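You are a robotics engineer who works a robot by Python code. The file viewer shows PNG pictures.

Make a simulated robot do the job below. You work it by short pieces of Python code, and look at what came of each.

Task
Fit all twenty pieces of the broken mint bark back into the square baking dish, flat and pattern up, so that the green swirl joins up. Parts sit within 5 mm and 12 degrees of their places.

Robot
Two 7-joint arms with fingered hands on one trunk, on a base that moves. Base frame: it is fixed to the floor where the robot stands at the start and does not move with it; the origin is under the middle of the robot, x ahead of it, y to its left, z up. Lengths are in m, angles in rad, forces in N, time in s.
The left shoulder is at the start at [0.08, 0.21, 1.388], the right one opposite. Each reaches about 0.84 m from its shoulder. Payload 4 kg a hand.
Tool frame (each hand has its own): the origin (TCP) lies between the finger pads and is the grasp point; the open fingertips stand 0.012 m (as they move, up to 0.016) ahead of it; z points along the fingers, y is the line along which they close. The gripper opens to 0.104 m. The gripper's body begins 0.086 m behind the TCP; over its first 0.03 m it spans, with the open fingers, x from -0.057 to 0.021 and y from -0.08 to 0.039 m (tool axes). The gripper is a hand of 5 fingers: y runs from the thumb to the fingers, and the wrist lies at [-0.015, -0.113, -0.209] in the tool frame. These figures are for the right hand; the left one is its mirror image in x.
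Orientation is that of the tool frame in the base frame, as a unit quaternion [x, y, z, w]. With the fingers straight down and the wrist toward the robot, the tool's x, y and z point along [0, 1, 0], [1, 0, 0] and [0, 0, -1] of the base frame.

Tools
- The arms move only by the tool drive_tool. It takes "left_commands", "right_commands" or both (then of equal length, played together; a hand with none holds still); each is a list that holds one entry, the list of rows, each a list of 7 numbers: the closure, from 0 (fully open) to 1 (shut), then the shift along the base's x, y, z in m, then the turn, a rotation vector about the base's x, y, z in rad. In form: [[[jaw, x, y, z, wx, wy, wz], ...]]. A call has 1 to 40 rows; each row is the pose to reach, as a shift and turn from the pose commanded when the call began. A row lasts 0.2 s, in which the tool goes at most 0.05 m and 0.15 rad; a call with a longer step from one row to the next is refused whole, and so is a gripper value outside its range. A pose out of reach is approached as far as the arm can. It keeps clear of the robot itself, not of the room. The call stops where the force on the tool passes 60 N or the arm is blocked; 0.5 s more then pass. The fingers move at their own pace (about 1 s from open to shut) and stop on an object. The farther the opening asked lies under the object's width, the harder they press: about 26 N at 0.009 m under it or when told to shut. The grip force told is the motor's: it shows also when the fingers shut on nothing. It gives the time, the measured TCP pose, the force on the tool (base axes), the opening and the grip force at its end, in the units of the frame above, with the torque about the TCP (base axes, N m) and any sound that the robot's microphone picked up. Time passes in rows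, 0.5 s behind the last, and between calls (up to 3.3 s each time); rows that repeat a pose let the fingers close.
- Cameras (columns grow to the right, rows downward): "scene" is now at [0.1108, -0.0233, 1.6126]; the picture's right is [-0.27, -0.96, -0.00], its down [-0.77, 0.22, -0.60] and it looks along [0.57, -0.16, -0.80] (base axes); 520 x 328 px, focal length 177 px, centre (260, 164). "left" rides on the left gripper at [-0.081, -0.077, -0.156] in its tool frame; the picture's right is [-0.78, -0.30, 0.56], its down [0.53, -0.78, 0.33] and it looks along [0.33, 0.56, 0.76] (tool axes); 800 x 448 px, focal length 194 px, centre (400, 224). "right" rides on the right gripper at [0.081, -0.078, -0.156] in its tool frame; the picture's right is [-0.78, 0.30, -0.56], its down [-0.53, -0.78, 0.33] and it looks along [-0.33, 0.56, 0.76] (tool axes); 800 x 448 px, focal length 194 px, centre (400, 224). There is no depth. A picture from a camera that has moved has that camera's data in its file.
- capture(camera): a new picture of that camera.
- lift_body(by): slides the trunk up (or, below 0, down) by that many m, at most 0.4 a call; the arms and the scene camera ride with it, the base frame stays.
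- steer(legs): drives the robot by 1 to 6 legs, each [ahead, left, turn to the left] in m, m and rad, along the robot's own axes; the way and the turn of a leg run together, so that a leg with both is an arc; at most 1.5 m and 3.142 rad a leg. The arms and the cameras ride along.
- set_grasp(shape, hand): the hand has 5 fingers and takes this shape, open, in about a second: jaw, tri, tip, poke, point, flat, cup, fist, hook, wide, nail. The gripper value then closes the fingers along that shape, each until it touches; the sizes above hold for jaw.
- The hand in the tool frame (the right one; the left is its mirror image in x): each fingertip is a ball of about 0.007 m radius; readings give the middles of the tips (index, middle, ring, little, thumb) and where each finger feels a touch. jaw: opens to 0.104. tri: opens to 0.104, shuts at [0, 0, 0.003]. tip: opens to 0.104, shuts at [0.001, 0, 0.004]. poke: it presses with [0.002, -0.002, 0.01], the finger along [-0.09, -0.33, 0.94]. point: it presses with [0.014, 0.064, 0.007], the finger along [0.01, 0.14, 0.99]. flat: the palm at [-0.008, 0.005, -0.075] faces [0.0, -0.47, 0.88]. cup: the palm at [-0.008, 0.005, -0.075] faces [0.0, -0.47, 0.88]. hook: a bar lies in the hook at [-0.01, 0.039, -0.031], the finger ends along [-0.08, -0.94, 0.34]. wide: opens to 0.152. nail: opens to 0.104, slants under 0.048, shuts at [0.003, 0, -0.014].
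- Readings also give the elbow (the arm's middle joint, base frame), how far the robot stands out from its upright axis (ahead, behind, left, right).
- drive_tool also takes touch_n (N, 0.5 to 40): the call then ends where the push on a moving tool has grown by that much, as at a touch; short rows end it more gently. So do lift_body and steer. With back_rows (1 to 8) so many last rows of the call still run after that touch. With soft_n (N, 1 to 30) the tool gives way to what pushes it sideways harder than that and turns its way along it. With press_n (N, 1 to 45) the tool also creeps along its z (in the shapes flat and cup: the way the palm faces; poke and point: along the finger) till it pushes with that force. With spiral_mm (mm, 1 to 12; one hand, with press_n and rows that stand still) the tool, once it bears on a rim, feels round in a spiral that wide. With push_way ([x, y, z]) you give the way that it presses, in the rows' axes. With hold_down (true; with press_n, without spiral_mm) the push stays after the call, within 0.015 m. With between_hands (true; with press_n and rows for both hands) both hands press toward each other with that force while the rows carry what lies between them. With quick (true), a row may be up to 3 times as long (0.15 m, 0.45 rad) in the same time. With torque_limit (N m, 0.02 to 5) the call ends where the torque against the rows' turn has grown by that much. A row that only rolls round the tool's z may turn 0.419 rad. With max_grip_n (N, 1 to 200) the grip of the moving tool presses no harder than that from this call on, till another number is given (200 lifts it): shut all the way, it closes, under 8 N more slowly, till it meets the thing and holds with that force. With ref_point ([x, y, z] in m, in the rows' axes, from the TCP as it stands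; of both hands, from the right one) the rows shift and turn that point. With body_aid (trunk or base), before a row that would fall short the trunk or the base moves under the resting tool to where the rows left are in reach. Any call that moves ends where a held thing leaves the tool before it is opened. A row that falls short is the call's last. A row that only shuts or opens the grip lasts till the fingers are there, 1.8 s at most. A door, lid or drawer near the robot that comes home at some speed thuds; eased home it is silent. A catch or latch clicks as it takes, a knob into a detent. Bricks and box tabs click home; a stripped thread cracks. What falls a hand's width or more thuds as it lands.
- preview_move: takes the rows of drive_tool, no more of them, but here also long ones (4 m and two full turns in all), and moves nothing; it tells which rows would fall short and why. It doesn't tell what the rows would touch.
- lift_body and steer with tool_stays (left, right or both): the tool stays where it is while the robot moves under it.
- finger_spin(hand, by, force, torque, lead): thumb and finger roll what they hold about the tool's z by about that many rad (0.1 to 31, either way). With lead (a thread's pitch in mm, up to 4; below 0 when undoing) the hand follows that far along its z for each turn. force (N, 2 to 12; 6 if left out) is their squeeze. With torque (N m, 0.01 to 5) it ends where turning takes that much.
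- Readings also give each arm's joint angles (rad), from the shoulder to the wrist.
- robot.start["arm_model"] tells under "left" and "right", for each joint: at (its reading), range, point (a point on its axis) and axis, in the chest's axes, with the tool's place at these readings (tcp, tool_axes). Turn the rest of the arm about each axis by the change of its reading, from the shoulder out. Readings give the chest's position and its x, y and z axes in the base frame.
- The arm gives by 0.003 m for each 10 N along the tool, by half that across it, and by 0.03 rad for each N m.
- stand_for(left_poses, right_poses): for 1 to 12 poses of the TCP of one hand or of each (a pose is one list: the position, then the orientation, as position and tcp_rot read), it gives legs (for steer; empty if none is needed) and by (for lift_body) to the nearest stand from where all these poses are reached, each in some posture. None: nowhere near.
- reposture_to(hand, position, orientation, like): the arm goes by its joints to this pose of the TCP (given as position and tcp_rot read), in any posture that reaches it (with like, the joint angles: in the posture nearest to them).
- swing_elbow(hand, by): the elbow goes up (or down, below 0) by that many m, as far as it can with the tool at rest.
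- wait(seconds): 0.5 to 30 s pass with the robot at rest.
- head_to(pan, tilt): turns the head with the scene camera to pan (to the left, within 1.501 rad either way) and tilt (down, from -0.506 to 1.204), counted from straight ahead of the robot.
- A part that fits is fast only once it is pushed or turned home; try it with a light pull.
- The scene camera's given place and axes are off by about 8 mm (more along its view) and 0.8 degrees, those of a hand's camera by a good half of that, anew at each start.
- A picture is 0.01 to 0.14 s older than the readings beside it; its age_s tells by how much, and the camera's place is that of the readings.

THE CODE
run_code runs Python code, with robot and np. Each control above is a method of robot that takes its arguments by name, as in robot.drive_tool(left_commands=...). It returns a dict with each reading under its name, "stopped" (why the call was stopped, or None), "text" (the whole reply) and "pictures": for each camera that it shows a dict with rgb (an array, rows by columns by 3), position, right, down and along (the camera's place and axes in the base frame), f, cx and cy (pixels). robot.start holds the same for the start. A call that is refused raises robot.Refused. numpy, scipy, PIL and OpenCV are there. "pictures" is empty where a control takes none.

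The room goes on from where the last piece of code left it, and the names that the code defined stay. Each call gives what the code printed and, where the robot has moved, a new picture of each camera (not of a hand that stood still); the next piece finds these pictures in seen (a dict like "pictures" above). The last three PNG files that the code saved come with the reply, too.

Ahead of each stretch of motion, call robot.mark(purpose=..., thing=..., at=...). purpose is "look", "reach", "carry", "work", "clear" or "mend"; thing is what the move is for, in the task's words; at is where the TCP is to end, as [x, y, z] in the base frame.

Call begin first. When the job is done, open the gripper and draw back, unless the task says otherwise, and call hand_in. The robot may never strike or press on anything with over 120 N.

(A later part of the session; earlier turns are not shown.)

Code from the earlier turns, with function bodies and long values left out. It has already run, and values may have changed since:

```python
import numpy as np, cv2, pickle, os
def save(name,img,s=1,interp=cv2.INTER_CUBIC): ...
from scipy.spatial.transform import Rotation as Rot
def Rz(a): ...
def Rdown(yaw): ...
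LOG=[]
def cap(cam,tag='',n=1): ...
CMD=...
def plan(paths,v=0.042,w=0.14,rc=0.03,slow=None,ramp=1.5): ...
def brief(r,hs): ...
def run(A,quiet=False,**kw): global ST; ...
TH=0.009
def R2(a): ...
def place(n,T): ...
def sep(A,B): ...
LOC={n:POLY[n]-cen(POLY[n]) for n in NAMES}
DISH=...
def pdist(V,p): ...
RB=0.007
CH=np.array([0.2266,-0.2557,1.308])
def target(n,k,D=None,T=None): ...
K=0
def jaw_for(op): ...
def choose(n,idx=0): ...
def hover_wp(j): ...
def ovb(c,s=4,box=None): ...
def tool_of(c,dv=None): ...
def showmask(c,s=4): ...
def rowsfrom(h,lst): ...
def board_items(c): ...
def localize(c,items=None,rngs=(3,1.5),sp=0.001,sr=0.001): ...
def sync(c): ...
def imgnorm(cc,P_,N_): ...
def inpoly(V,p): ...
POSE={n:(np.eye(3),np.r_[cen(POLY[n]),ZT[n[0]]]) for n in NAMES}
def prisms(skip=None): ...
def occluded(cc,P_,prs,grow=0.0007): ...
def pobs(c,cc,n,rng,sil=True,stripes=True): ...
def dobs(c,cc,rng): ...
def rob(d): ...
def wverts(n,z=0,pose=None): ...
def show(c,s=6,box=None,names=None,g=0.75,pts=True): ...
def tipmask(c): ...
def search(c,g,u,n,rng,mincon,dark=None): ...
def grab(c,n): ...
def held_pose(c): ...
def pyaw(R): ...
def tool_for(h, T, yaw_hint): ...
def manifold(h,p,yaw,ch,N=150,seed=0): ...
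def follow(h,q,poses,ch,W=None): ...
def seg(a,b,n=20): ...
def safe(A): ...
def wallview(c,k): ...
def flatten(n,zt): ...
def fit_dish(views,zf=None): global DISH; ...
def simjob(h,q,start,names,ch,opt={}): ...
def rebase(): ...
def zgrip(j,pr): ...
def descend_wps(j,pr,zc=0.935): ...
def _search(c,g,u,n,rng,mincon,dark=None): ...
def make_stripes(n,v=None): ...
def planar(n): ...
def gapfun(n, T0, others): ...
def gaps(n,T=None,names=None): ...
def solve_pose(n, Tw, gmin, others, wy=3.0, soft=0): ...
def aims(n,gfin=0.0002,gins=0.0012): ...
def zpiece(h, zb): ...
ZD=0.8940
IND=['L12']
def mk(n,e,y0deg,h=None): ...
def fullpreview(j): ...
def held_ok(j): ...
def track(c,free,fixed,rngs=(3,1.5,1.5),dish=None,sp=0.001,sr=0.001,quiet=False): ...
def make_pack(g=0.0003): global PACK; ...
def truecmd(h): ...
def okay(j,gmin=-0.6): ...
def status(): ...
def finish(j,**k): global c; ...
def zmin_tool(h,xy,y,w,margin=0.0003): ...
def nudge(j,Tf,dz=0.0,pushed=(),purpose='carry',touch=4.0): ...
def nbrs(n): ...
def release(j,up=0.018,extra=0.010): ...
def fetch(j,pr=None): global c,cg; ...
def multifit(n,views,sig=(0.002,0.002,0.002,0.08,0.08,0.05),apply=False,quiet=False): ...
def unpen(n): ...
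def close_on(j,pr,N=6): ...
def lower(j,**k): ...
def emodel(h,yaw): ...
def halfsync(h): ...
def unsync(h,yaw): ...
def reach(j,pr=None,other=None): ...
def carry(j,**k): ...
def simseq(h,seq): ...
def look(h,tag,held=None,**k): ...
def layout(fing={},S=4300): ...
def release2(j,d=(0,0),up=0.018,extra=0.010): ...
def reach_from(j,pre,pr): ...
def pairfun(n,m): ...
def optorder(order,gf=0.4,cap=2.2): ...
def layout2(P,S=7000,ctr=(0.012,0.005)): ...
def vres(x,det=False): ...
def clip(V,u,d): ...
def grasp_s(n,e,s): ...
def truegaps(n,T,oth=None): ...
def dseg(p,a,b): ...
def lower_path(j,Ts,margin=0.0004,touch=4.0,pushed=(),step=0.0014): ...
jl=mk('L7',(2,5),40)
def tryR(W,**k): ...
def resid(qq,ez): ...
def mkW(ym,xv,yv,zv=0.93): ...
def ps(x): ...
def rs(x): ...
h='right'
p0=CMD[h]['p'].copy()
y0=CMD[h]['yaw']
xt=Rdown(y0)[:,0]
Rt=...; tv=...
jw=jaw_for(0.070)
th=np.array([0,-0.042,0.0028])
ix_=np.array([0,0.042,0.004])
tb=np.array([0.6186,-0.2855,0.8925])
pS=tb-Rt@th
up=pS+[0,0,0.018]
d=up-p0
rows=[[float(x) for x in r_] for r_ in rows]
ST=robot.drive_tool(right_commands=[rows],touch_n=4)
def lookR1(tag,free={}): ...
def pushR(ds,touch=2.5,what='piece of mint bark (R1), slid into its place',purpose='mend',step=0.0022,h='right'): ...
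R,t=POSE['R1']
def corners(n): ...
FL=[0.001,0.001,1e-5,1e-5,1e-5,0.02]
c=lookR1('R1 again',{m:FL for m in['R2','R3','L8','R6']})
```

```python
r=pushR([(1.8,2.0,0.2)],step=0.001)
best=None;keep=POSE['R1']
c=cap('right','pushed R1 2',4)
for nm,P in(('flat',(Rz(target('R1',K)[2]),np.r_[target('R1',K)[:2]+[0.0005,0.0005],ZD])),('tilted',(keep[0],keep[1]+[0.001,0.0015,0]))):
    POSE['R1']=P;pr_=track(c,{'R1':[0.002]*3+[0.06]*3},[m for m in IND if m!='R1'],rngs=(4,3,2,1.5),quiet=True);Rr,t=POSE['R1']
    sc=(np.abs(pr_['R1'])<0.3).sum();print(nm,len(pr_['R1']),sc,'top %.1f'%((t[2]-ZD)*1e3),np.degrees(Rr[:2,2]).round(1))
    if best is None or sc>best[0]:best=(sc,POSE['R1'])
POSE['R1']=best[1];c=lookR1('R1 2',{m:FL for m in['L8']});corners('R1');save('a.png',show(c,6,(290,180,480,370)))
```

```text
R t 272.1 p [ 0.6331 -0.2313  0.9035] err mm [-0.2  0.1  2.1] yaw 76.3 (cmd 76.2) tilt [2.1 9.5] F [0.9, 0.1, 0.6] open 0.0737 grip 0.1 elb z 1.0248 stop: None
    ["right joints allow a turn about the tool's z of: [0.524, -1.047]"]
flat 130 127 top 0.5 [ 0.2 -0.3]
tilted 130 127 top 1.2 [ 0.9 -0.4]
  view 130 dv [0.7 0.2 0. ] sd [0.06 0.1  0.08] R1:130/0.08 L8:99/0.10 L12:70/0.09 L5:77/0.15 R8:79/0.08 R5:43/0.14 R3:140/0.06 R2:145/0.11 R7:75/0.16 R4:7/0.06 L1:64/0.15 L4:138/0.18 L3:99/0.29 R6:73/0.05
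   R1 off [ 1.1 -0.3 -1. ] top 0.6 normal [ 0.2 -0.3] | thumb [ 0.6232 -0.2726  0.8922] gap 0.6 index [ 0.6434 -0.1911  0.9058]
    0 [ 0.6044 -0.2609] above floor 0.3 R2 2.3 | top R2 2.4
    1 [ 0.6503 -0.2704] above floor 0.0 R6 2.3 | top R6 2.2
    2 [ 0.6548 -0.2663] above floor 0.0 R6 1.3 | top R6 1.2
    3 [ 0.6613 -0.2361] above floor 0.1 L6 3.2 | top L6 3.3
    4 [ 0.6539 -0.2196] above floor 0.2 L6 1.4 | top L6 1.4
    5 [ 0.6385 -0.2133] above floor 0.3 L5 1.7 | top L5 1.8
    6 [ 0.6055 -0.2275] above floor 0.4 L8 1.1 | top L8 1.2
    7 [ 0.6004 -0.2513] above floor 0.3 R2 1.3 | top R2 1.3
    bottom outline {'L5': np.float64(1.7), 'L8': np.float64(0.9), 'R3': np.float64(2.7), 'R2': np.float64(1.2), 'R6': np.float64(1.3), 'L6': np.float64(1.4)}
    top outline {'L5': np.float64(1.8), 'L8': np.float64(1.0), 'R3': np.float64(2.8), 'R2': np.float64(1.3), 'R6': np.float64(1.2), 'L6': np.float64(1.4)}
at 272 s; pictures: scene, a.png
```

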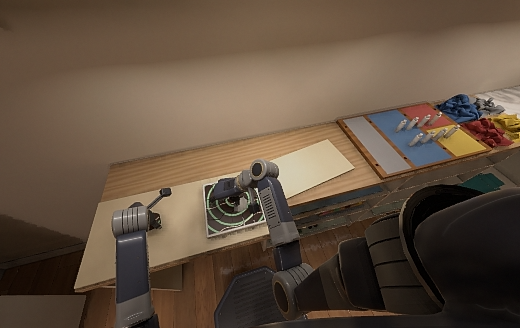

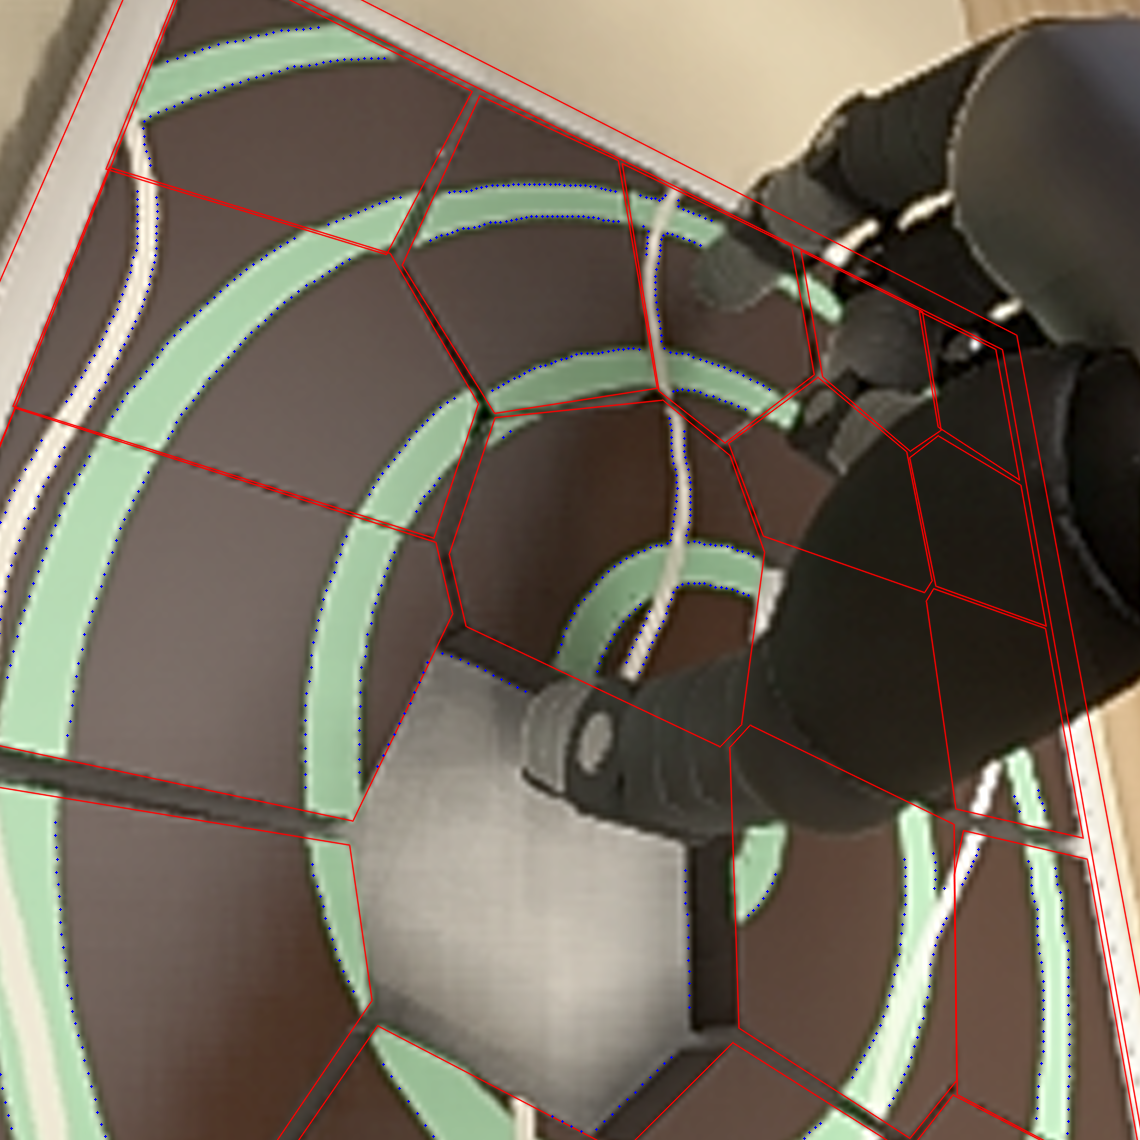

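```python
flatten('R1',ZD);IND.append('R1')
r=pushR([(-0.5,2.3,-0.3)],step=0.001,purpose='work')
POSE['R1']=(POSE['R1'][0],POSE['R1'][1]+[0,0.0012,0])
c=cap('right','snug R1',4);track(c,{m:FL for m in['R1','L8','L5','L6']},IND,rngs=(3,2,1.5));CMD['right']['p']=tool_of(c)[0].copy();status();print(gaps('R1'))
print('L7',aims('L7',0.0001,0.003)[2],'L10',aims('L10',0.0001,0.003)[2]);save('a.png',show(c,6,(290,180,480,370)))
```

```text
R t 273.2 p [ 0.6323 -0.2289  0.9028] err mm [-0.4  1.1  0.9] yaw 76.3 (cmd 76.2) tilt [2.1 9.5] F [-0.7, -0.7, 0.7] open 0.0735 grip 0.1 elb z 1.0245 stop: None
    ['right_touch: [-, -, -, -, [0.0, -0.0362, 0.0043]]', "right joints allow a turn about the tool's z of: [0.524, -1.047]"]
  view 131 dv [-0.5 -0.5 -0.2] sd [0.06 0.11 0.08] R1:128/0.08 L8:99/0.06 L5:73/0.06 L12:70/0.12 R8:79/0.08 R5:37/0.11 R3:140/0.06 R2:145/0.10 R7:75/0.16 R4:14/0.08 L1:64/0.13 L4:127/0.12 L3:84/0.29 R6:83/0.05
     R1 moved mm [0.6  1.06 0.  ] deg [ 0.   -0.   -0.24]
     L8 moved mm [-0.46  0.45 -0.  ] deg [-0.   -0.   -0.42]
     L5 moved mm [0.02 0.36 0.  ] deg [ 0.    0.   -0.23]
   in dish: L9(-0.7,0.5,0) L12(-0.3,0.1,-0) L11(1.5,0.9,-0) L5(0.3,1.1,0) L8(0.5,0.7,1) L2(-0.1,0.2,1) R8(0.1,-0.1,0) R5(0.6,0.1,-1) R3(-0.2,1.9,-0) R2(-0.3,2.8,-1) R7(0.1,0.6,1) R4(-0.1,0.9,1) L1(0.3,-1.3,0) L4(1.4,0.2,-0) L3(0.3,-0.2,-0) R6(1.9,0.7,-0) L6(0.4,1.7,-0) R1(1.7,2.0,-1)
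{'L5': [-0.2, 0.3], 'L8': [-0.2, 1.4], 'R3': [2.8, 3.3], 'R2': [2.7, 2.7], 'R6': [2.5, 2.6], 'L6': [-0.1, 0.2]}
L7 2.01181163048366 L10 0.3479437167238644
at 273 s; pictures: scene, right, a.png
```

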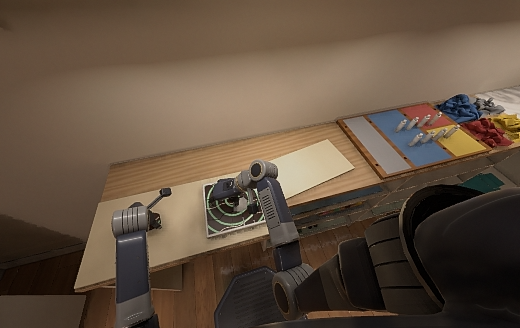

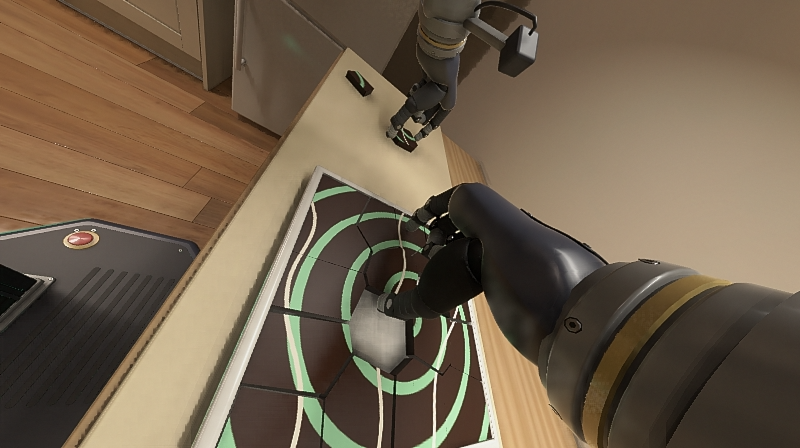

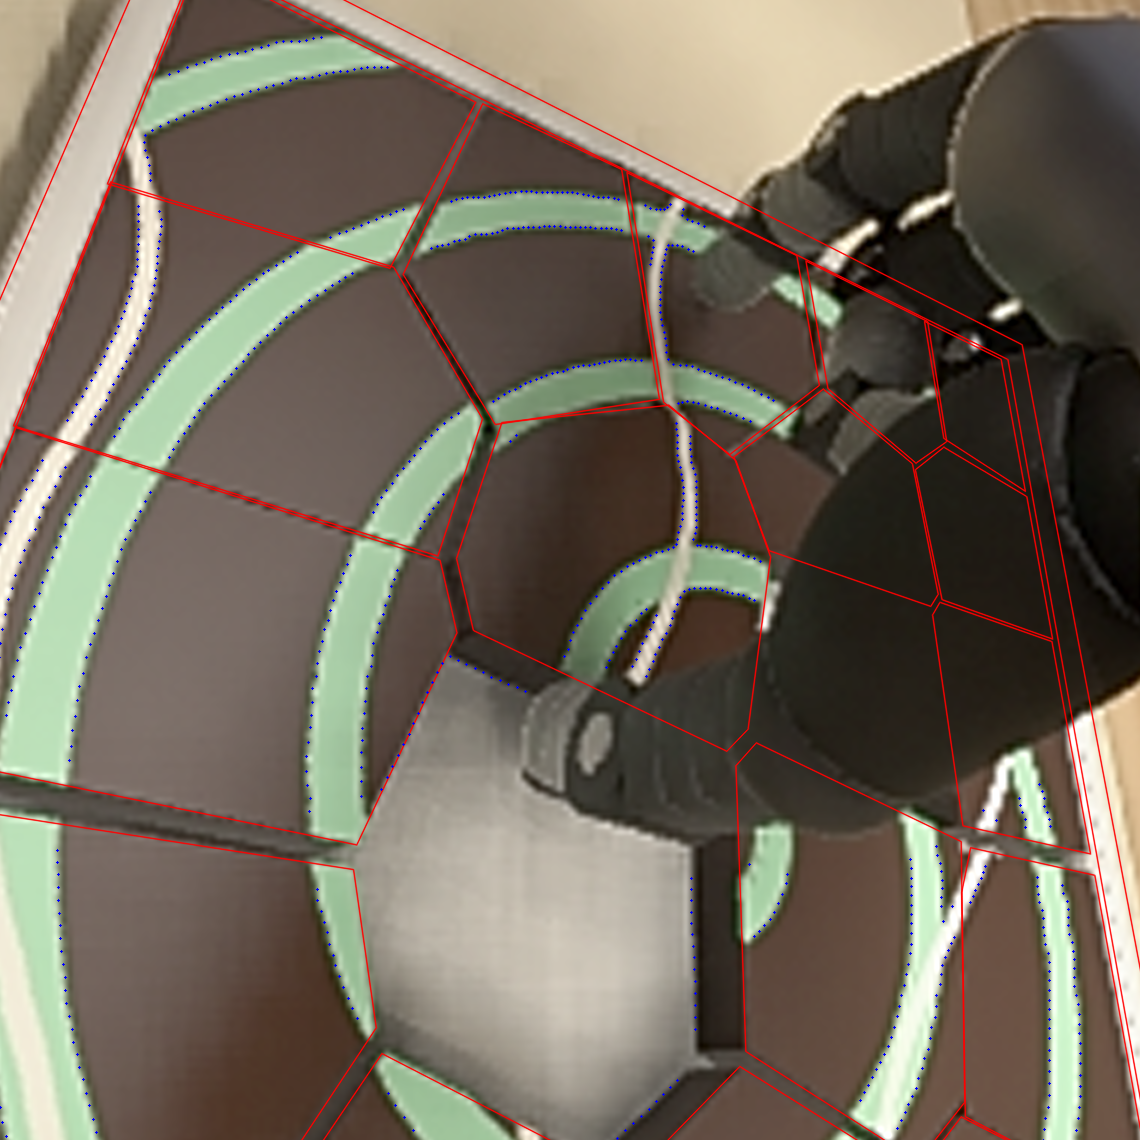

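```python
from scipy.spatial.transform import Slerp
h='right';p0=CMD[h]['p'].copy();y0=CMD[h]['yaw'];Rc=Rot.from_rotvec(tv).as_matrix()@Rdown(y0);yR=np.radians(35);pe=np.array([0.63,-0.56,0.975])
rv=Rot.from_matrix(Rdown(yR)@Rc.T).as_rotvec();jwR=jaw_for(0.07)
B=plan({h:[[p0[0],p0[1]-0.003,p0[2]+0.002,0,jwR],[p0[0],p0[1]-0.005,p0[2]+0.035,0,jwR],[*pe,0,jwR]]},rc=0.02,w=10,slow=(p0[2],0.006))[h]
fr=np.clip((p0[1]-0.006-B[:,1])/(p0[1]-0.006-pe[1]),0,1)
rows=[[float(x) for x in(jwR,*(b[:3]-p0),*(rv*f))] for b,f in zip(B,fr)];print(np.array(rows).round(3))
t=robot.preview_move(right_commands=[rows])['text'];print(t[:300]);assert t.startswith('every')
robot.mark(purpose='clear',thing='the dish',at=[*map(float,pe)])
ST=robot.drive_tool(right_commands=[rows]);CMD[h].update(p=pe.copy(),yaw=yR,jaw=jwR);brief(ST,['right']);print(ST['right_joint angles'],ST['right_elbow'])
```

```text
[[ 0.327  0.    -0.002  0.001 -0.     0.    -0.   ]
 [ 0.327  0.    -0.003  0.009 -0.     0.    -0.   ]
 [ 0.327 -0.    -0.005  0.024 -0.     0.    -0.   ]
 [ 0.327 -0.    -0.026  0.037 -0.009  0.006 -0.045]
 [ 0.327 -0.    -0.057  0.041 -0.023  0.016 -0.113]
 [ 0.327 -0.001 -0.091  0.045 -0.038  0.026 -0.187]
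 [ 0.327 -0.001 -0.127  0.049 -0.055  0.037 -0.267]
 [ 0.327 -0.001 -0.165  0.054 -0.072  0.049 -0.352]
 [ 0.327 -0.002 -0.204  0.058 -0.09   0.062 -0.438]
 [ 0.327 -0.002 -0.243  0.063 -0.108  0.074 -0.524]
 [ 0.327 -0.002 -0.282  0.068 -0.125  0.086 -0.61 ]
 [ 0.327 -0.002 -0.317  0.072 -0.141  0.097 -0.689]
 [ 0.327 -0.002 -0.33   0.073 -0.147  0.101 -0.718]]
every row is in reach
right fingertips at the last pose, as now bent (base frame): [[0.665, -0.535, 0.972], [0.632, -0.568, 1.023], [0.639, -0.583, 1.031], [0.644, -0.594, 1.038], [0.596, -0.583, 0.973]]
R t 276.2 p [ 0.6323 -0.559   0.9755] err mm [2.3 1.  0.5] yaw 35.3 (cmd 35.0) tilt [-0.1  0.3] F [1.1, -0.4, 0.6] open 0.0735 grip 0.0 elb z 1.0395 stop: None
    ["right joints allow a turn about the tool's z of: [4.712, 0.0]"]
[-0.33, 0.48, 1.194, 1.887, 0.223, -1.984, -1.351] [0.4268, -0.4027, 1.0395]
at 276 s; pictures: scene, right
```

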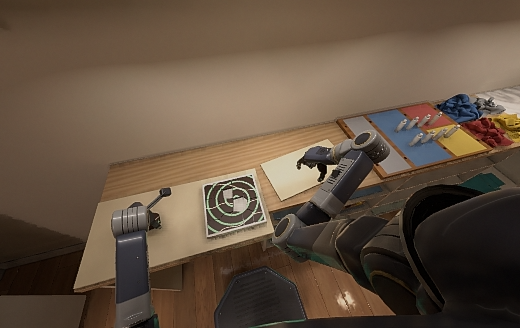

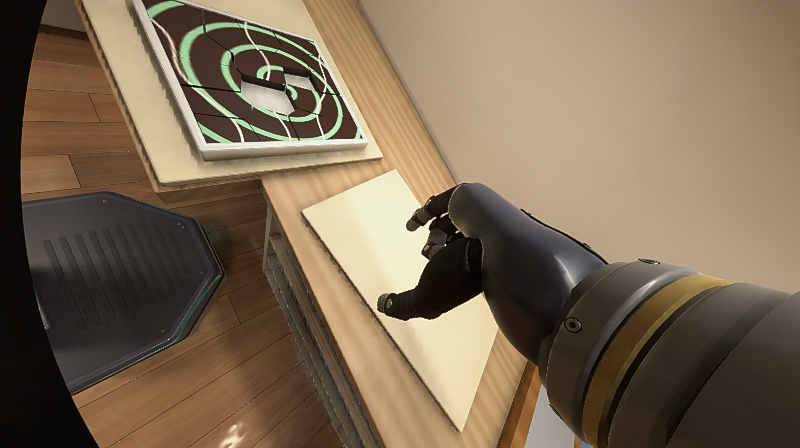

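```python
j=jl;h='left'
el=np.array(ST['right_elbow']);wr=np.array(ST['right_position'])+Rdown(CMD['right']['yaw'])@[-0.015,-0.113,-0.209];sh=CH+[0.08,-0.21,0.08]
for nm,yw_ in(('L7',j['y1']),('L10',np.radians(-5))):
    pl=np.r_[target(nm,K)[:2],0.915];print(nm,[round(min(dseg(pl+Rdown(yw_)@v,wr,el),dseg(pl+Rdown(yw_)@v,sh,el)),3) for v in([-0.081,-0.077,-0.156],[0.015,-0.113,-0.209])])
assert fullpreview(j)
cg=close_on(j,0.0031);im0=show(cg,5);c=cg;good=held_ok(j)
save('a.png',im0)
```

```text
L7 [np.float64(0.128), np.float64(0.158)]
L10 [np.float64(0.187), np.float64(0.24)]
L7 (2, 5) wedge 17 w 55 yaw 39>9 clear 93 | every row is in reach | limit j6 0.44 end [-1.1  0.2  0.2  1.7 -0.6 -1.5  0.9]
   sync left [ 0.18 -0.32  0.9 ] yaw -0.01 tilt [-0.36 -0.13]
   off grasp mm [ 0.6 -1.1 -1.2]
L t 278.4 p [0.6528 0.0306 0.8868] err mm [-0.6 -0.2  0.1] yaw 39.4 (cmd 39.4) tilt [-0.4 -0.2] F [-0.2, 0.2, -0.2] open 0.0494 grip 5.9 elb z 1.013 stop: None
    ['left_touch: [[-0.0003, 0.0248, 0.0033], -, -, -, [0.0006, -0.029, 0.0032]]', "left joints allow a turn about the tool's z of: [2.094, -2.967]"]
   tips [-0.0002, 0.0303, 0.0039] [-0.0001, -0.0355, 0.0028]
  view 133 dv [-1.  -0.5 -0. ] sd [0.28 0.32 0.28] L7:150/0.11 L10:133/0.07
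     L7 moved mm [-1.27 -0.93 -0.  ] deg [-0.   -0.   -0.26]
   sync left [ 0.07 -0.57  0.24] yaw -0.02 tilt [-0.38 -0.17]
   in hand [ 2.8 -0.2  1.1]
   protrusion 3.3
   hold: opening-width -5.4 OK
at 278 s; pictures: scene, left, a.png
```

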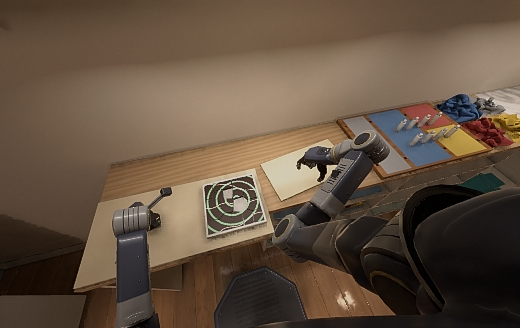

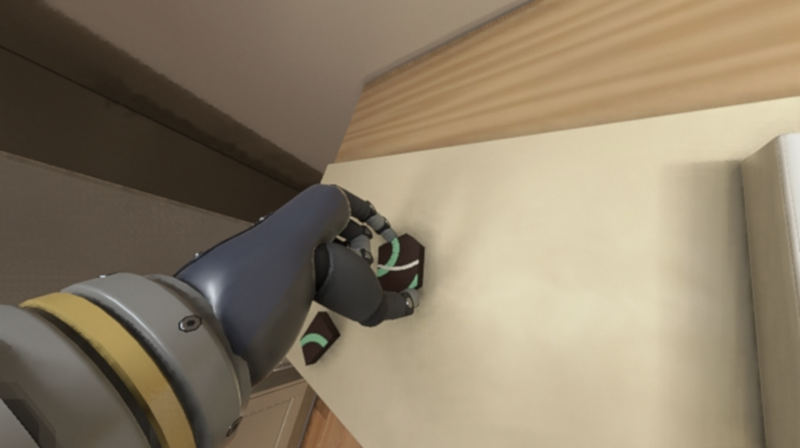

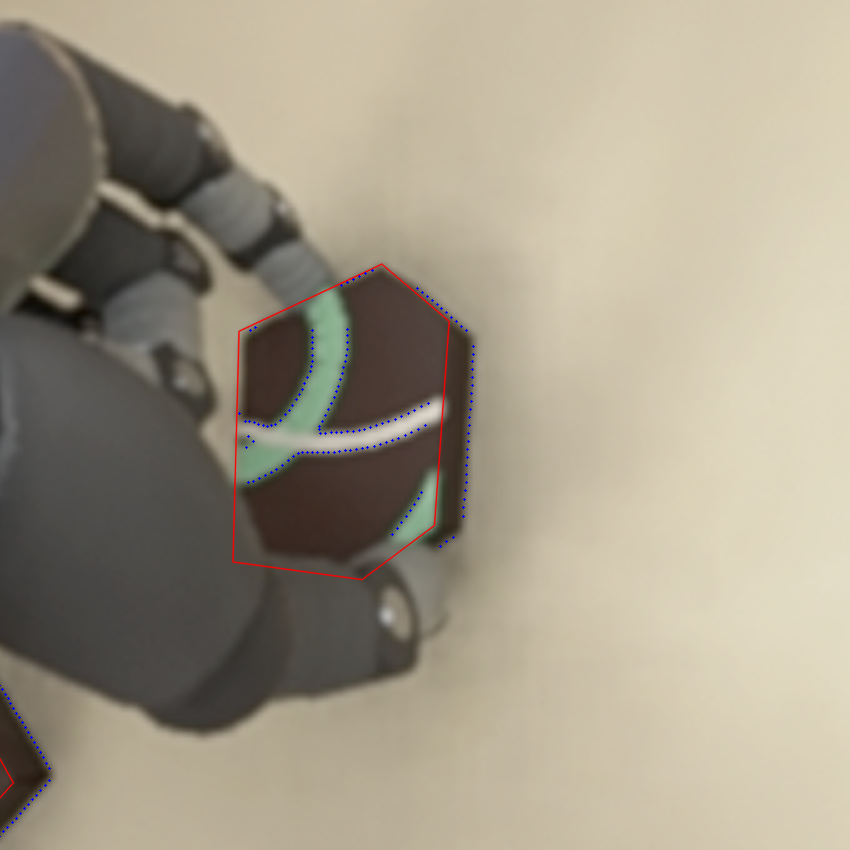

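```python
c=carry(j,zc=0.924);held_ok(j);status();print(gaps('L7'),aims('L7',0.0001,0.003)[2]);save('a.png',show(c,5))
```

```text
L t 281.9 p [ 0.6246 -0.294   0.9113] err mm [ 0.1 -0.8 -0.7] yaw 9.5 (cmd 9.3) tilt [-0.5 -0.3] F [0.2, 0.1, -0.5] open 0.0487 grip 6.0 elb z 1.0108 stop: None
    ['left_touch: [[0.0009, 0.0262, 0.0048], -, -, -, [0.0, -0.029, 0.0039]]', "left joints allow a turn about the tool's z of: [4.189, -2.443]"]
   elbow [0.3202, -0.0862, 1.0108] [-1.077, 0.218, 0.223, 1.67, -0.576, -1.511, 0.937]
  view 134 dv [ 0.2 -0.5 -0.3] sd [0.16 0.15 0.15] L12:70/0.05 L8:4/0.02 R8:79/0.08 R5:88/0.09 R3:118/0.04 R2:89/0.08 R7:67/0.14 R4:24/0.13 L1:64/0.07 L4:143/0.09 L3:127/0.13 R6:59/0.06 R1:17/0.04 L7:106/0.18 dish:87/0.45
     L7 moved mm [-0.18 -0.13 -0.02] deg [-0.75 -0.    0.  ]
   sync left [-1.22 -0.73 -1.  ] yaw 0.05 tilt [-0.59 -0.26]
   off its aim [-1.3 -0.9 -1.2]
   in hand [ 2.7 -0.4  1.4]
   turned in hand [ 0.1 -0.7 -0. ] tilt [0.2 1. ]
   hold: opening-width -6.1 OK
   in dish: L9(-0.7,0.5,0) L12(-0.2,0.1,-0) L11(1.5,0.9,-0) L5(0.3,0.8,0) L8(0.5,0.6,1) L2(-0.1,0.2,1) R8(0.1,-0.1,0) R5(0.5,0.1,-1) R3(-0.3,1.9,-0) R2(-0.3,2.7,-1) R7(0.1,0.6,1) R4(-0.1,0.9,1) L1(0.4,-1.4,0) L4(1.4,0.2,-0) L3(0.3,-0.2,-0) R6(2.0,0.7,-0) L6(0.4,1.7,-0) R1(1.7,2.0,-1)
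{'R2': [1.9, 2.3], 'R7': [-0.4, 0.1], 'L4': [1.2, 1.3], 'L3': [-0.1, -0.0], 'R6': [4.0, 4.1], 'R1': [4.3, 5.4]} 2.0093940470347564
at 282 s; pictures: scene, left, a.png
```

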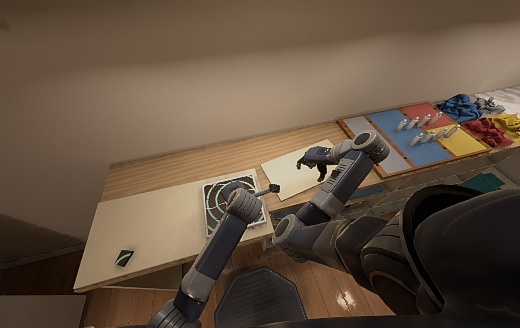

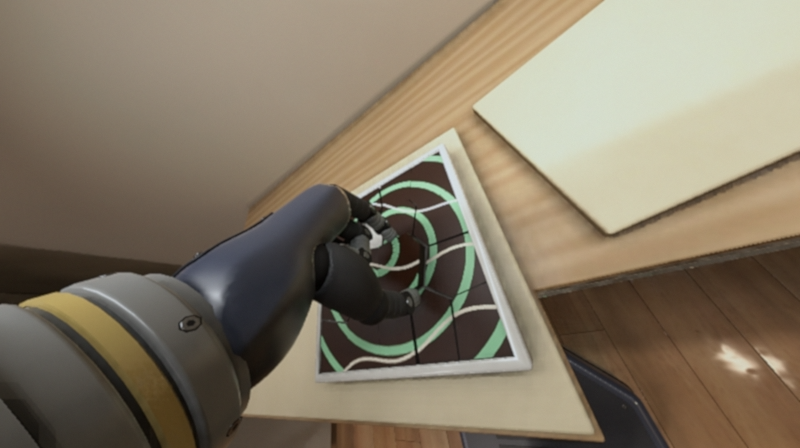

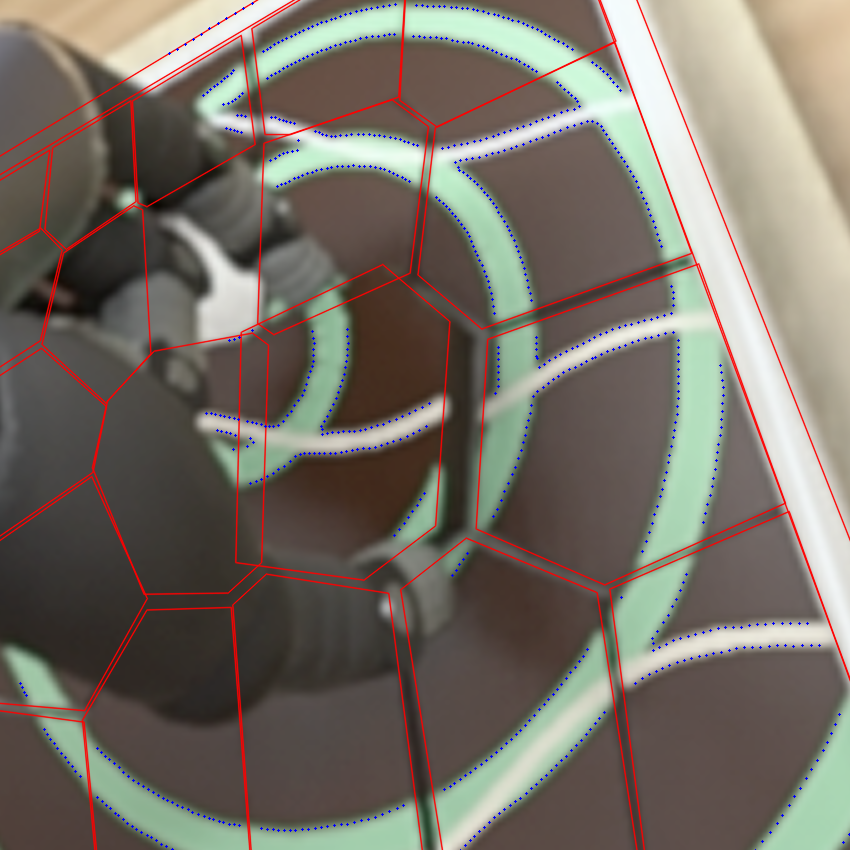

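```python
done=finish(j,gfin=0.001,gins=0.002,margin=0.0002,pushed=[])
c2=cap('right','L7 from the side',4);track(c2,{},IND,quiet=True);multifit('L7',[len(LOG)-2,len(LOG)-1])
```

```text
clear in 2.00 fin 1.00 correction [1.3 1.9] -0.5 deg slide [-0.6 -1.4] z 0.9047 depth under tops 2.6
L t 284.3 p [ 0.6245 -0.2905  0.9042] err mm [ 0.1  2.6 -0.5] yaw 9.5 (cmd 9.3) tilt [-0.6 -0.2] F [-0.4, -0.5, -0.2] open 0.0487 grip 6.0 elb z 1.0105 stop: None
    ['left_touch: [[0.0004, 0.0265, 0.0037], -, -, -, [-0.0007, -0.0292, 0.0045]]', "left joints allow a turn about the tool's z of: [4.189, -2.443]"]
  view 135 dv [-1.3  0.4  0.1] sd [0.15 0.14 0.14] L12:70/0.05 L8:24/0.06 R8:79/0.07 R5:89/0.12 R3:118/0.05 R2:89/0.08 R7:65/0.16 R4:22/0.10 L1:64/0.09 L4:143/0.08 L3:127/0.15 R6:58/0.04 R1:15/0.07 L7:103/0.16 dish:104/0.41
     L7 moved mm [-0.03 -0.07 -0.  ] deg [-0.96 -0.15 -0.09]
   sync left [ 0.67  0.56 -0.2 ] yaw 0.08 tilt [-0.61 -0.19]
   off its aim [-0.1  0.1 -0.7]
   in hand [ 2.6 -0.4  1.3]
   turned in hand [ 0.  -1.   0.1] tilt [0.1 1.2]
   gaps {'R2': [3.2, 3.5], 'R7': [1.7, 2.2], 'L4': [1.2, 1.4], 'L3': [1.7, 1.8], 'R6': [2.2, 2.3], 'R1': [2.8, 3.9]} bottom 0.8912
   check: gap 1.2 tilt 1.2 bottom 0.8918 OK
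L t 286.0 p [ 0.625  -0.2916  0.9227] err mm [-0.1  1.   0.2] yaw 9.5 (cmd 9.4) tilt [-0.6 -0.2] F [0.0, 0.8, 0.4] open 0.0675 grip 0.0 elb z 1.0117 stop: None
    ["left joints allow a turn about the tool's z of: [4.363, -2.618]"]
  view 136 dv [-0.1 -0.4  1.5] sd [0.19 0.18 0.16] L7:115/0.17 L12:62/0.05 R8:79/0.06 R5:89/0.07 R3:114/0.05 R2:89/0.09 R7:72/0.09 R4:34/0.12 L1:64/0.08 L4:143/0.07 L3:127/0.15 R6:93/0.06 R1:65/0.06 dish:107/0.39
     L7 moved mm [-0.37  0.08 -0.  ] deg [-0.    0.   -0.57]
   sync left [0.25 0.79 0.08] yaw 0.04 tilt [-0.63 -0.13]
   off its aim [ 0.2  0.4 -0.6]
   gaps {'R2': [2.8, 3.0], 'R7': [1.3, 2.0], 'L4': [1.5, 1.6], 'L3': [1.6, 1.8], 'R6': [2.5, 2.6], 'R1': [3.2, 3.9]}
   in dish: L9(-0.6,0.5,0) L12(-0.2,0.2,-0) L11(1.5,0.9,-0) L5(0.3,0.8,0) L8(0.5,0.6,1) L2(-0.1,0.2,1) R8(0.1,-0.1,0) R5(0.5,0.1,-1) R3(-0.2,1.9,-0) R2(-0.3,2.4,-0) R7(0.1,0.6,1) R4(0.0,0.9,1) L1(0.5,-1.4,0) L4(1.4,0.2,-0) L3(0.2,-0.2,-0) R6(2.0,0.5,-0) L6(0.5,1.7,-0) R1(1.8,2.2,-1) L7(0.6,0.1,-1)
   L7  off [0.6 0.1] -0.5 deg top -0.0 tilt [0.3 0.3] sd z 0.19 tilt 0.5 [(136, 114, 0.14), (137, 113, 0.08)]
at 286 s; pictures: scene, left, a.png
```

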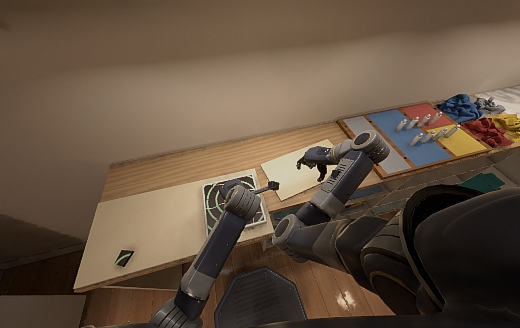

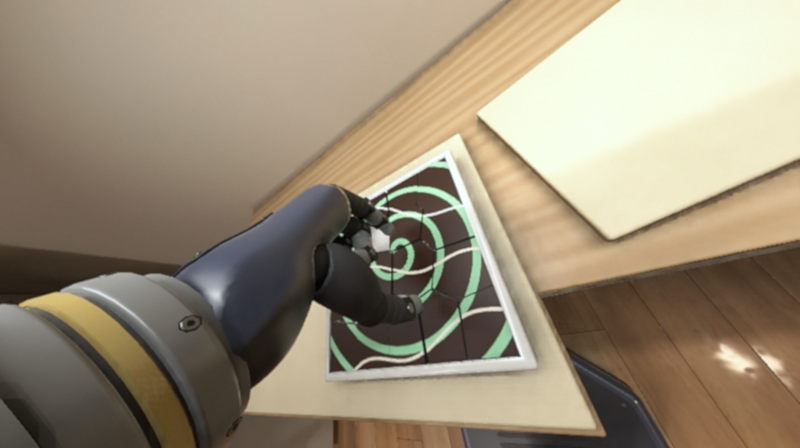

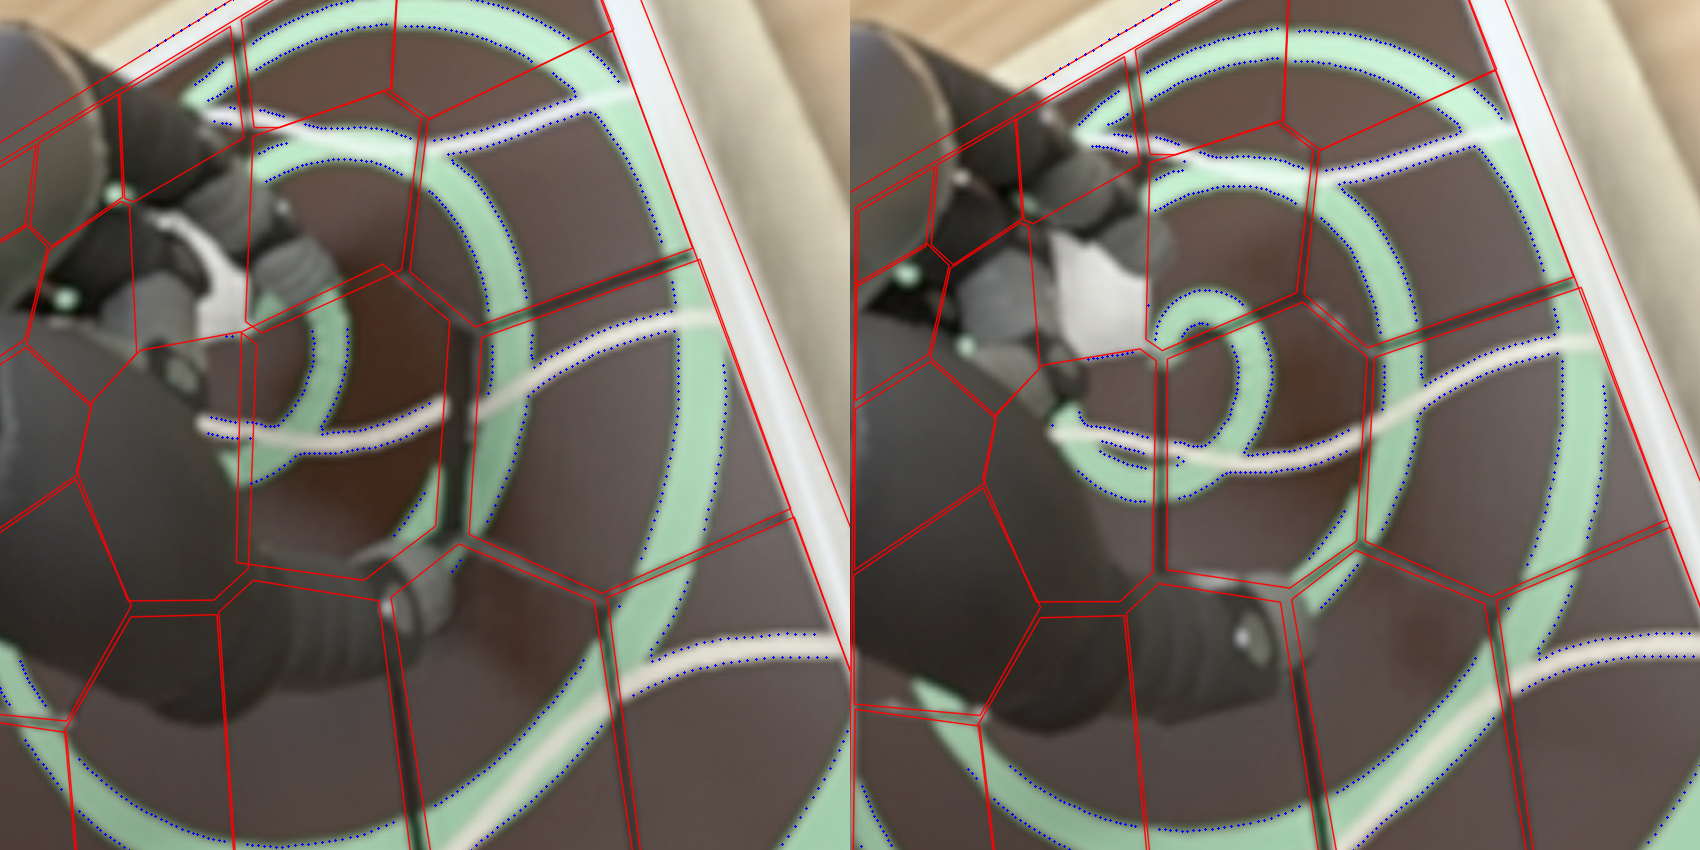

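```python
h='left';keep=dict(POSE)
POSE['R1']=(keep['R1'][0],keep['R1'][1]+[-0.0024,-0.0011,0]);print('L10 play after the push',aims('L10',0.0001,0.003)[2],gaps('R1'));POSE.update(keep)
V=place('R1',planar('R1'));print(V[2:5].round(4),place('L6',planar('L6'))[2:4].round(4))
yw=0.0;jw=jaw_for(0.080);th=np.array([0,-0.047,0.003]);tb0=np.array([0.6728,-0.2445]);s0=tb0-(Rdown(yw)@th)[:2];zp=0.8945
ib=s0+(Rdown(yw)@[0,0.047,0.004])[:2];print('thumb to pieces',{m:round(pdist(place(m,planar(m)),tb0)*1e3,1) for m in['R1','L6','R6','R4']},'index beyond the rim %.1f'%((((ib-DISH['c'])@R2(DISH['yaw']))[0]-DISH['b'])*1e3))
unsync(h,yw)
A=plan({h:[[*s0,0.922,yw,jw],[*s0,zp,yw,jw]]},v=0.025,rc=0.008,slow=(zp,0.006));safe(A);print(A[h].round(4))
robot.mark(purpose='reach',thing='piece of mint bark (R1), to ease it back',at=[*map(float,s0),zp])
r=run(A,touch_n=3);c=look(h,'thumb at R1 far edge')
p,R=tool_of(c);tb=p+R@np.array(ST['left_fingertips'][4]);ib=p+R@np.array(ST['left_fingertips'][0]);print('thumb',tb.round(4),{m:round(pdist(place(m,planar(m)),tb[:2])*1e3,1) for m in['R1','L6','R6']},'index',ib.round(4))
save('a.png',show(c,5,(330,170,520,360)))
```

```text
L10 play after the push 1.2732066547192922 {'L5': [1.1, 1.7], 'L8': [-0.4, 1.2], 'R3': [0.8, 1.3], 'R2': [0.3, 0.4], 'R6': [3.5, 3.6], 'L6': [2.3, 2.6], 'L7': [1.6, 2.3]}
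[[ 0.6554 -0.2641]
 [ 0.6621 -0.2339]
 [ 0.6548 -0.2173]] [[ 0.6616 -0.2329]
 [ 0.703  -0.2341]]
thumb to pieces {'R1': np.float64(12.7), 'L6': np.float64(11.2), 'R6': np.float64(24.4), 'R4': np.float64(30.7)} index beyond the rim 19.8
[[ 0.6323 -0.2886  0.9231  0.1516  0.3656]
 [ 0.6517 -0.2788  0.9228  0.118   0.3357]
 [ 0.6729 -0.2681  0.9226  0.0812  0.303 ]
 [ 0.6941 -0.2574  0.9223  0.0445  0.2703]
 [ 0.7153 -0.2468  0.9217  0.0078  0.2377]
 [ 0.7198 -0.2445  0.9056  0.      0.2308]
 [ 0.7198 -0.2445  0.8966  0.      0.2308]
 [ 0.7198 -0.2445  0.8945  0.      0.2308]]
L t 291.9 p [ 0.7205 -0.2445  0.8935] err mm [ 0.7  0.  -1. ] yaw 0.0 (cmd 0.0) tilt [-0.7  0.2] F [0.6, 0.0, -0.4] open 0.0785 grip 0.0 elb z 1.0165 stop: None
    ["left joints allow a turn about the tool's z of: [2.793, -2.269]"]
  view 138 dv [0.1 0.1 0.8] sd [0.14 0.12 0.07] L11:5/0.21 L5:105/0.10 L8:71/0.09 L2:32/0.14 R8:79/0.08 R4:115/0.07 L1:64/0.08 L4:141/0.16 L3:115/0.40 R6:128/0.09 L6:22/0.11 R1:141/0.06 L7:126/0.11 dish:123/0.27
   sync left [ 0.26  1.32 -2.27] yaw 0.04 tilt [-0.68  0.33]
   off its aim [-0.   1.6 -2.1]
thumb [ 0.6712 -0.2435  0.8895] {'R1': np.float64(11.1), 'L6': np.float64(10.4), 'R6': np.float64(24.9)} index [ 0.7664 -0.2435  0.887 ]
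at 292 s; pictures: scene, left, a.png
```

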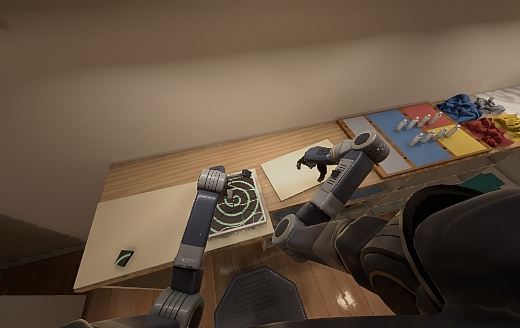

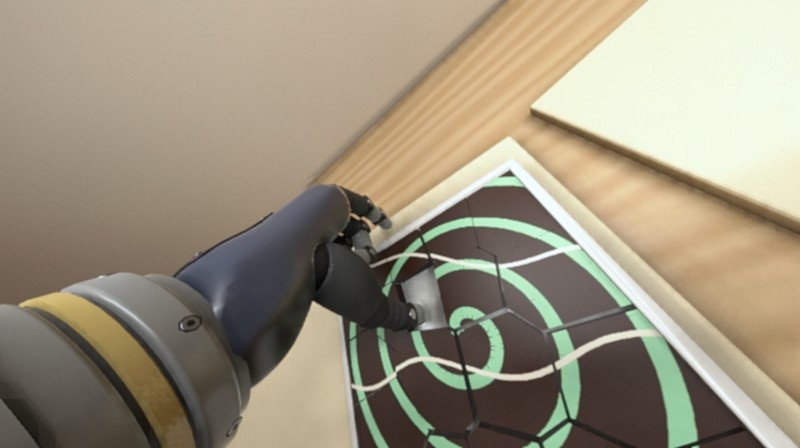

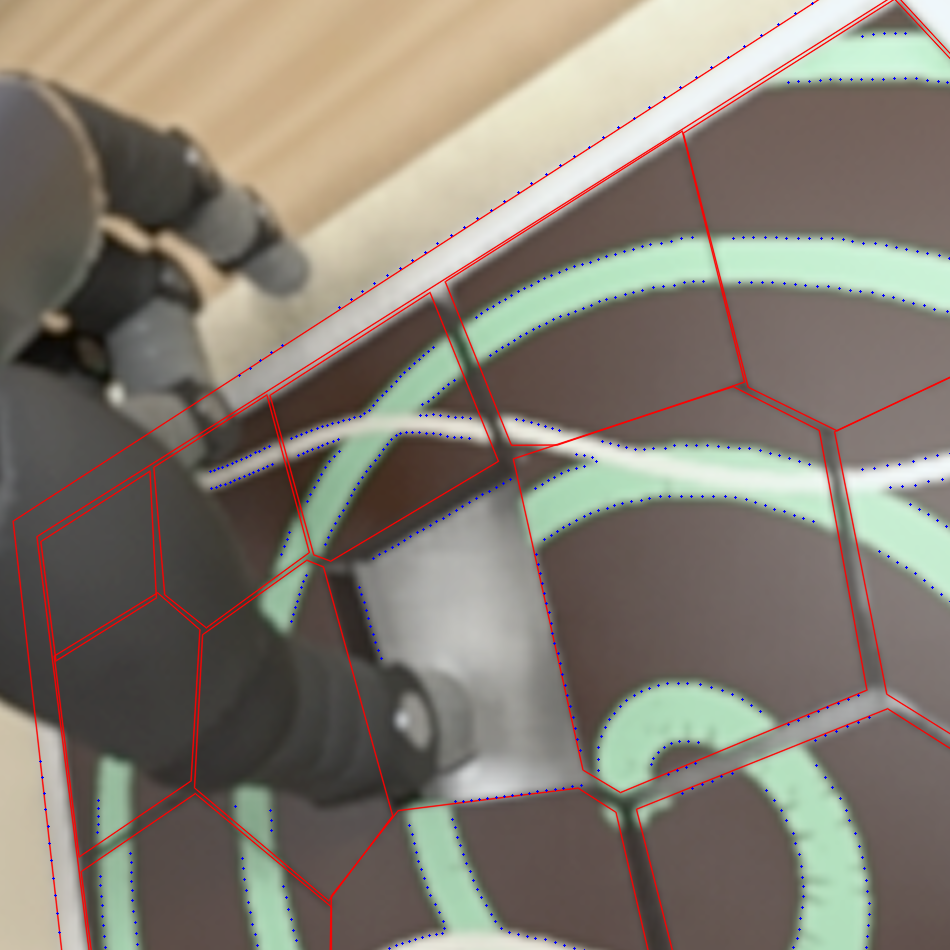

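```python
r=pushR([(-2.2,-0.2,1.5),(-5.4,-1.0,1.5)],step=0.0015,purpose='work',what='piece of mint bark (R1), eased back to make room',h='left')
POSE['R1']=(POSE['R1'][0],POSE['R1'][1]+[-0.0015,-0.0006,0])
c=look('left','eased R1',free=['R1','L8','R2'],rngs=(3,2,1.5));status();print(gaps('R1'));a=aims('L10',0.0001,0.003);print('L10 play',a[2],gaps('L10',a[0]),((a[0]-target('L10',K))*[1e3,1e3,57.3]).round(1))
print(ST['left_fingertips'][4]);save('a.png',show(c,5,(330,170,520,360)))
```

```text
L t 293.1 p [ 0.7137 -0.2461  0.8961] err mm [-1.  -1.9  2.4] yaw 0.0 (cmd 0.0) tilt [-0.6  0.2] F [0.6, 0.1, 0.4] open 0.0785 grip 0.0 elb z 1.0159 stop: None
    ["left joints allow a turn about the tool's z of: [2.967, -2.443]"]
  view 139 dv [ 0.2 -0.3 -1. ] sd [0.15 0.12 0.08] R1:130/0.04 L8:84/0.09 R2:24/0.12 L5:105/0.07 L2:21/0.17 R8:79/0.07 R3:14/0.12 R7:13/0.15 R4:114/0.10 L1:64/0.10 L4:142/0.14 L3:116/0.33 R6:119/0.08 L6:24/0.07 L7:117/0.10 dish:125/0.25
     R1 moved mm [ 1.45  0.6  -0.  ] deg [-0.   -0.    0.06]
     R2 moved mm [-0.01 -1.39 -0.  ] deg [-0.    0.    0.81]
   sync left [ 0.3  -0.44  1.47] yaw 0.03 tilt [-0.62  0.27]
   off its aim [ 0.3  1.2 -0.7]
   in dish: L9(-0.6,0.5,0) L12(-0.2,0.2,-0) L11(1.5,0.8,-0) L5(0.4,0.9,0) L8(0.6,0.7,1) L2(0.1,0.3,1) R8(0.2,-0.1,0) R5(0.5,0.1,-1) R3(-0.2,1.9,-0) R2(-0.3,1.1,1) R7(0.1,0.6,1) R4(-0.1,0.8,1) L1(0.4,-1.3,0) L4(1.4,0.1,-0) L3(0.4,-0.3,-0) R6(2.1,0.8,-0) L6(0.4,1.9,-0) R1(1.6,2.0,-1) L7(0.6,0.0,-1)
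{'L5': [-0.5, -0.0], 'L8': [-0.2, 1.1], 'R3': [2.7, 3.3], 'R2': [3.2, 3.5], 'R6': [2.6, 2.7], 'L6': [-0.1, 0.2], 'L7': [3.1, 3.8]}
L10 play 0.3791946535103116 {'L2': [5.0, 5.3], 'R4': [0.4, 0.9], 'L1': [2.5, 20.7], 'R6': [0.4, 0.4], 'L6': [2.9, 3.0], 'R1': [0.4, 1.1]} [ 0.6  0.2 -0.1]
[-0.0003, -0.0488, 0.0033]
at 293 s; pictures: scene, left, a.png
```

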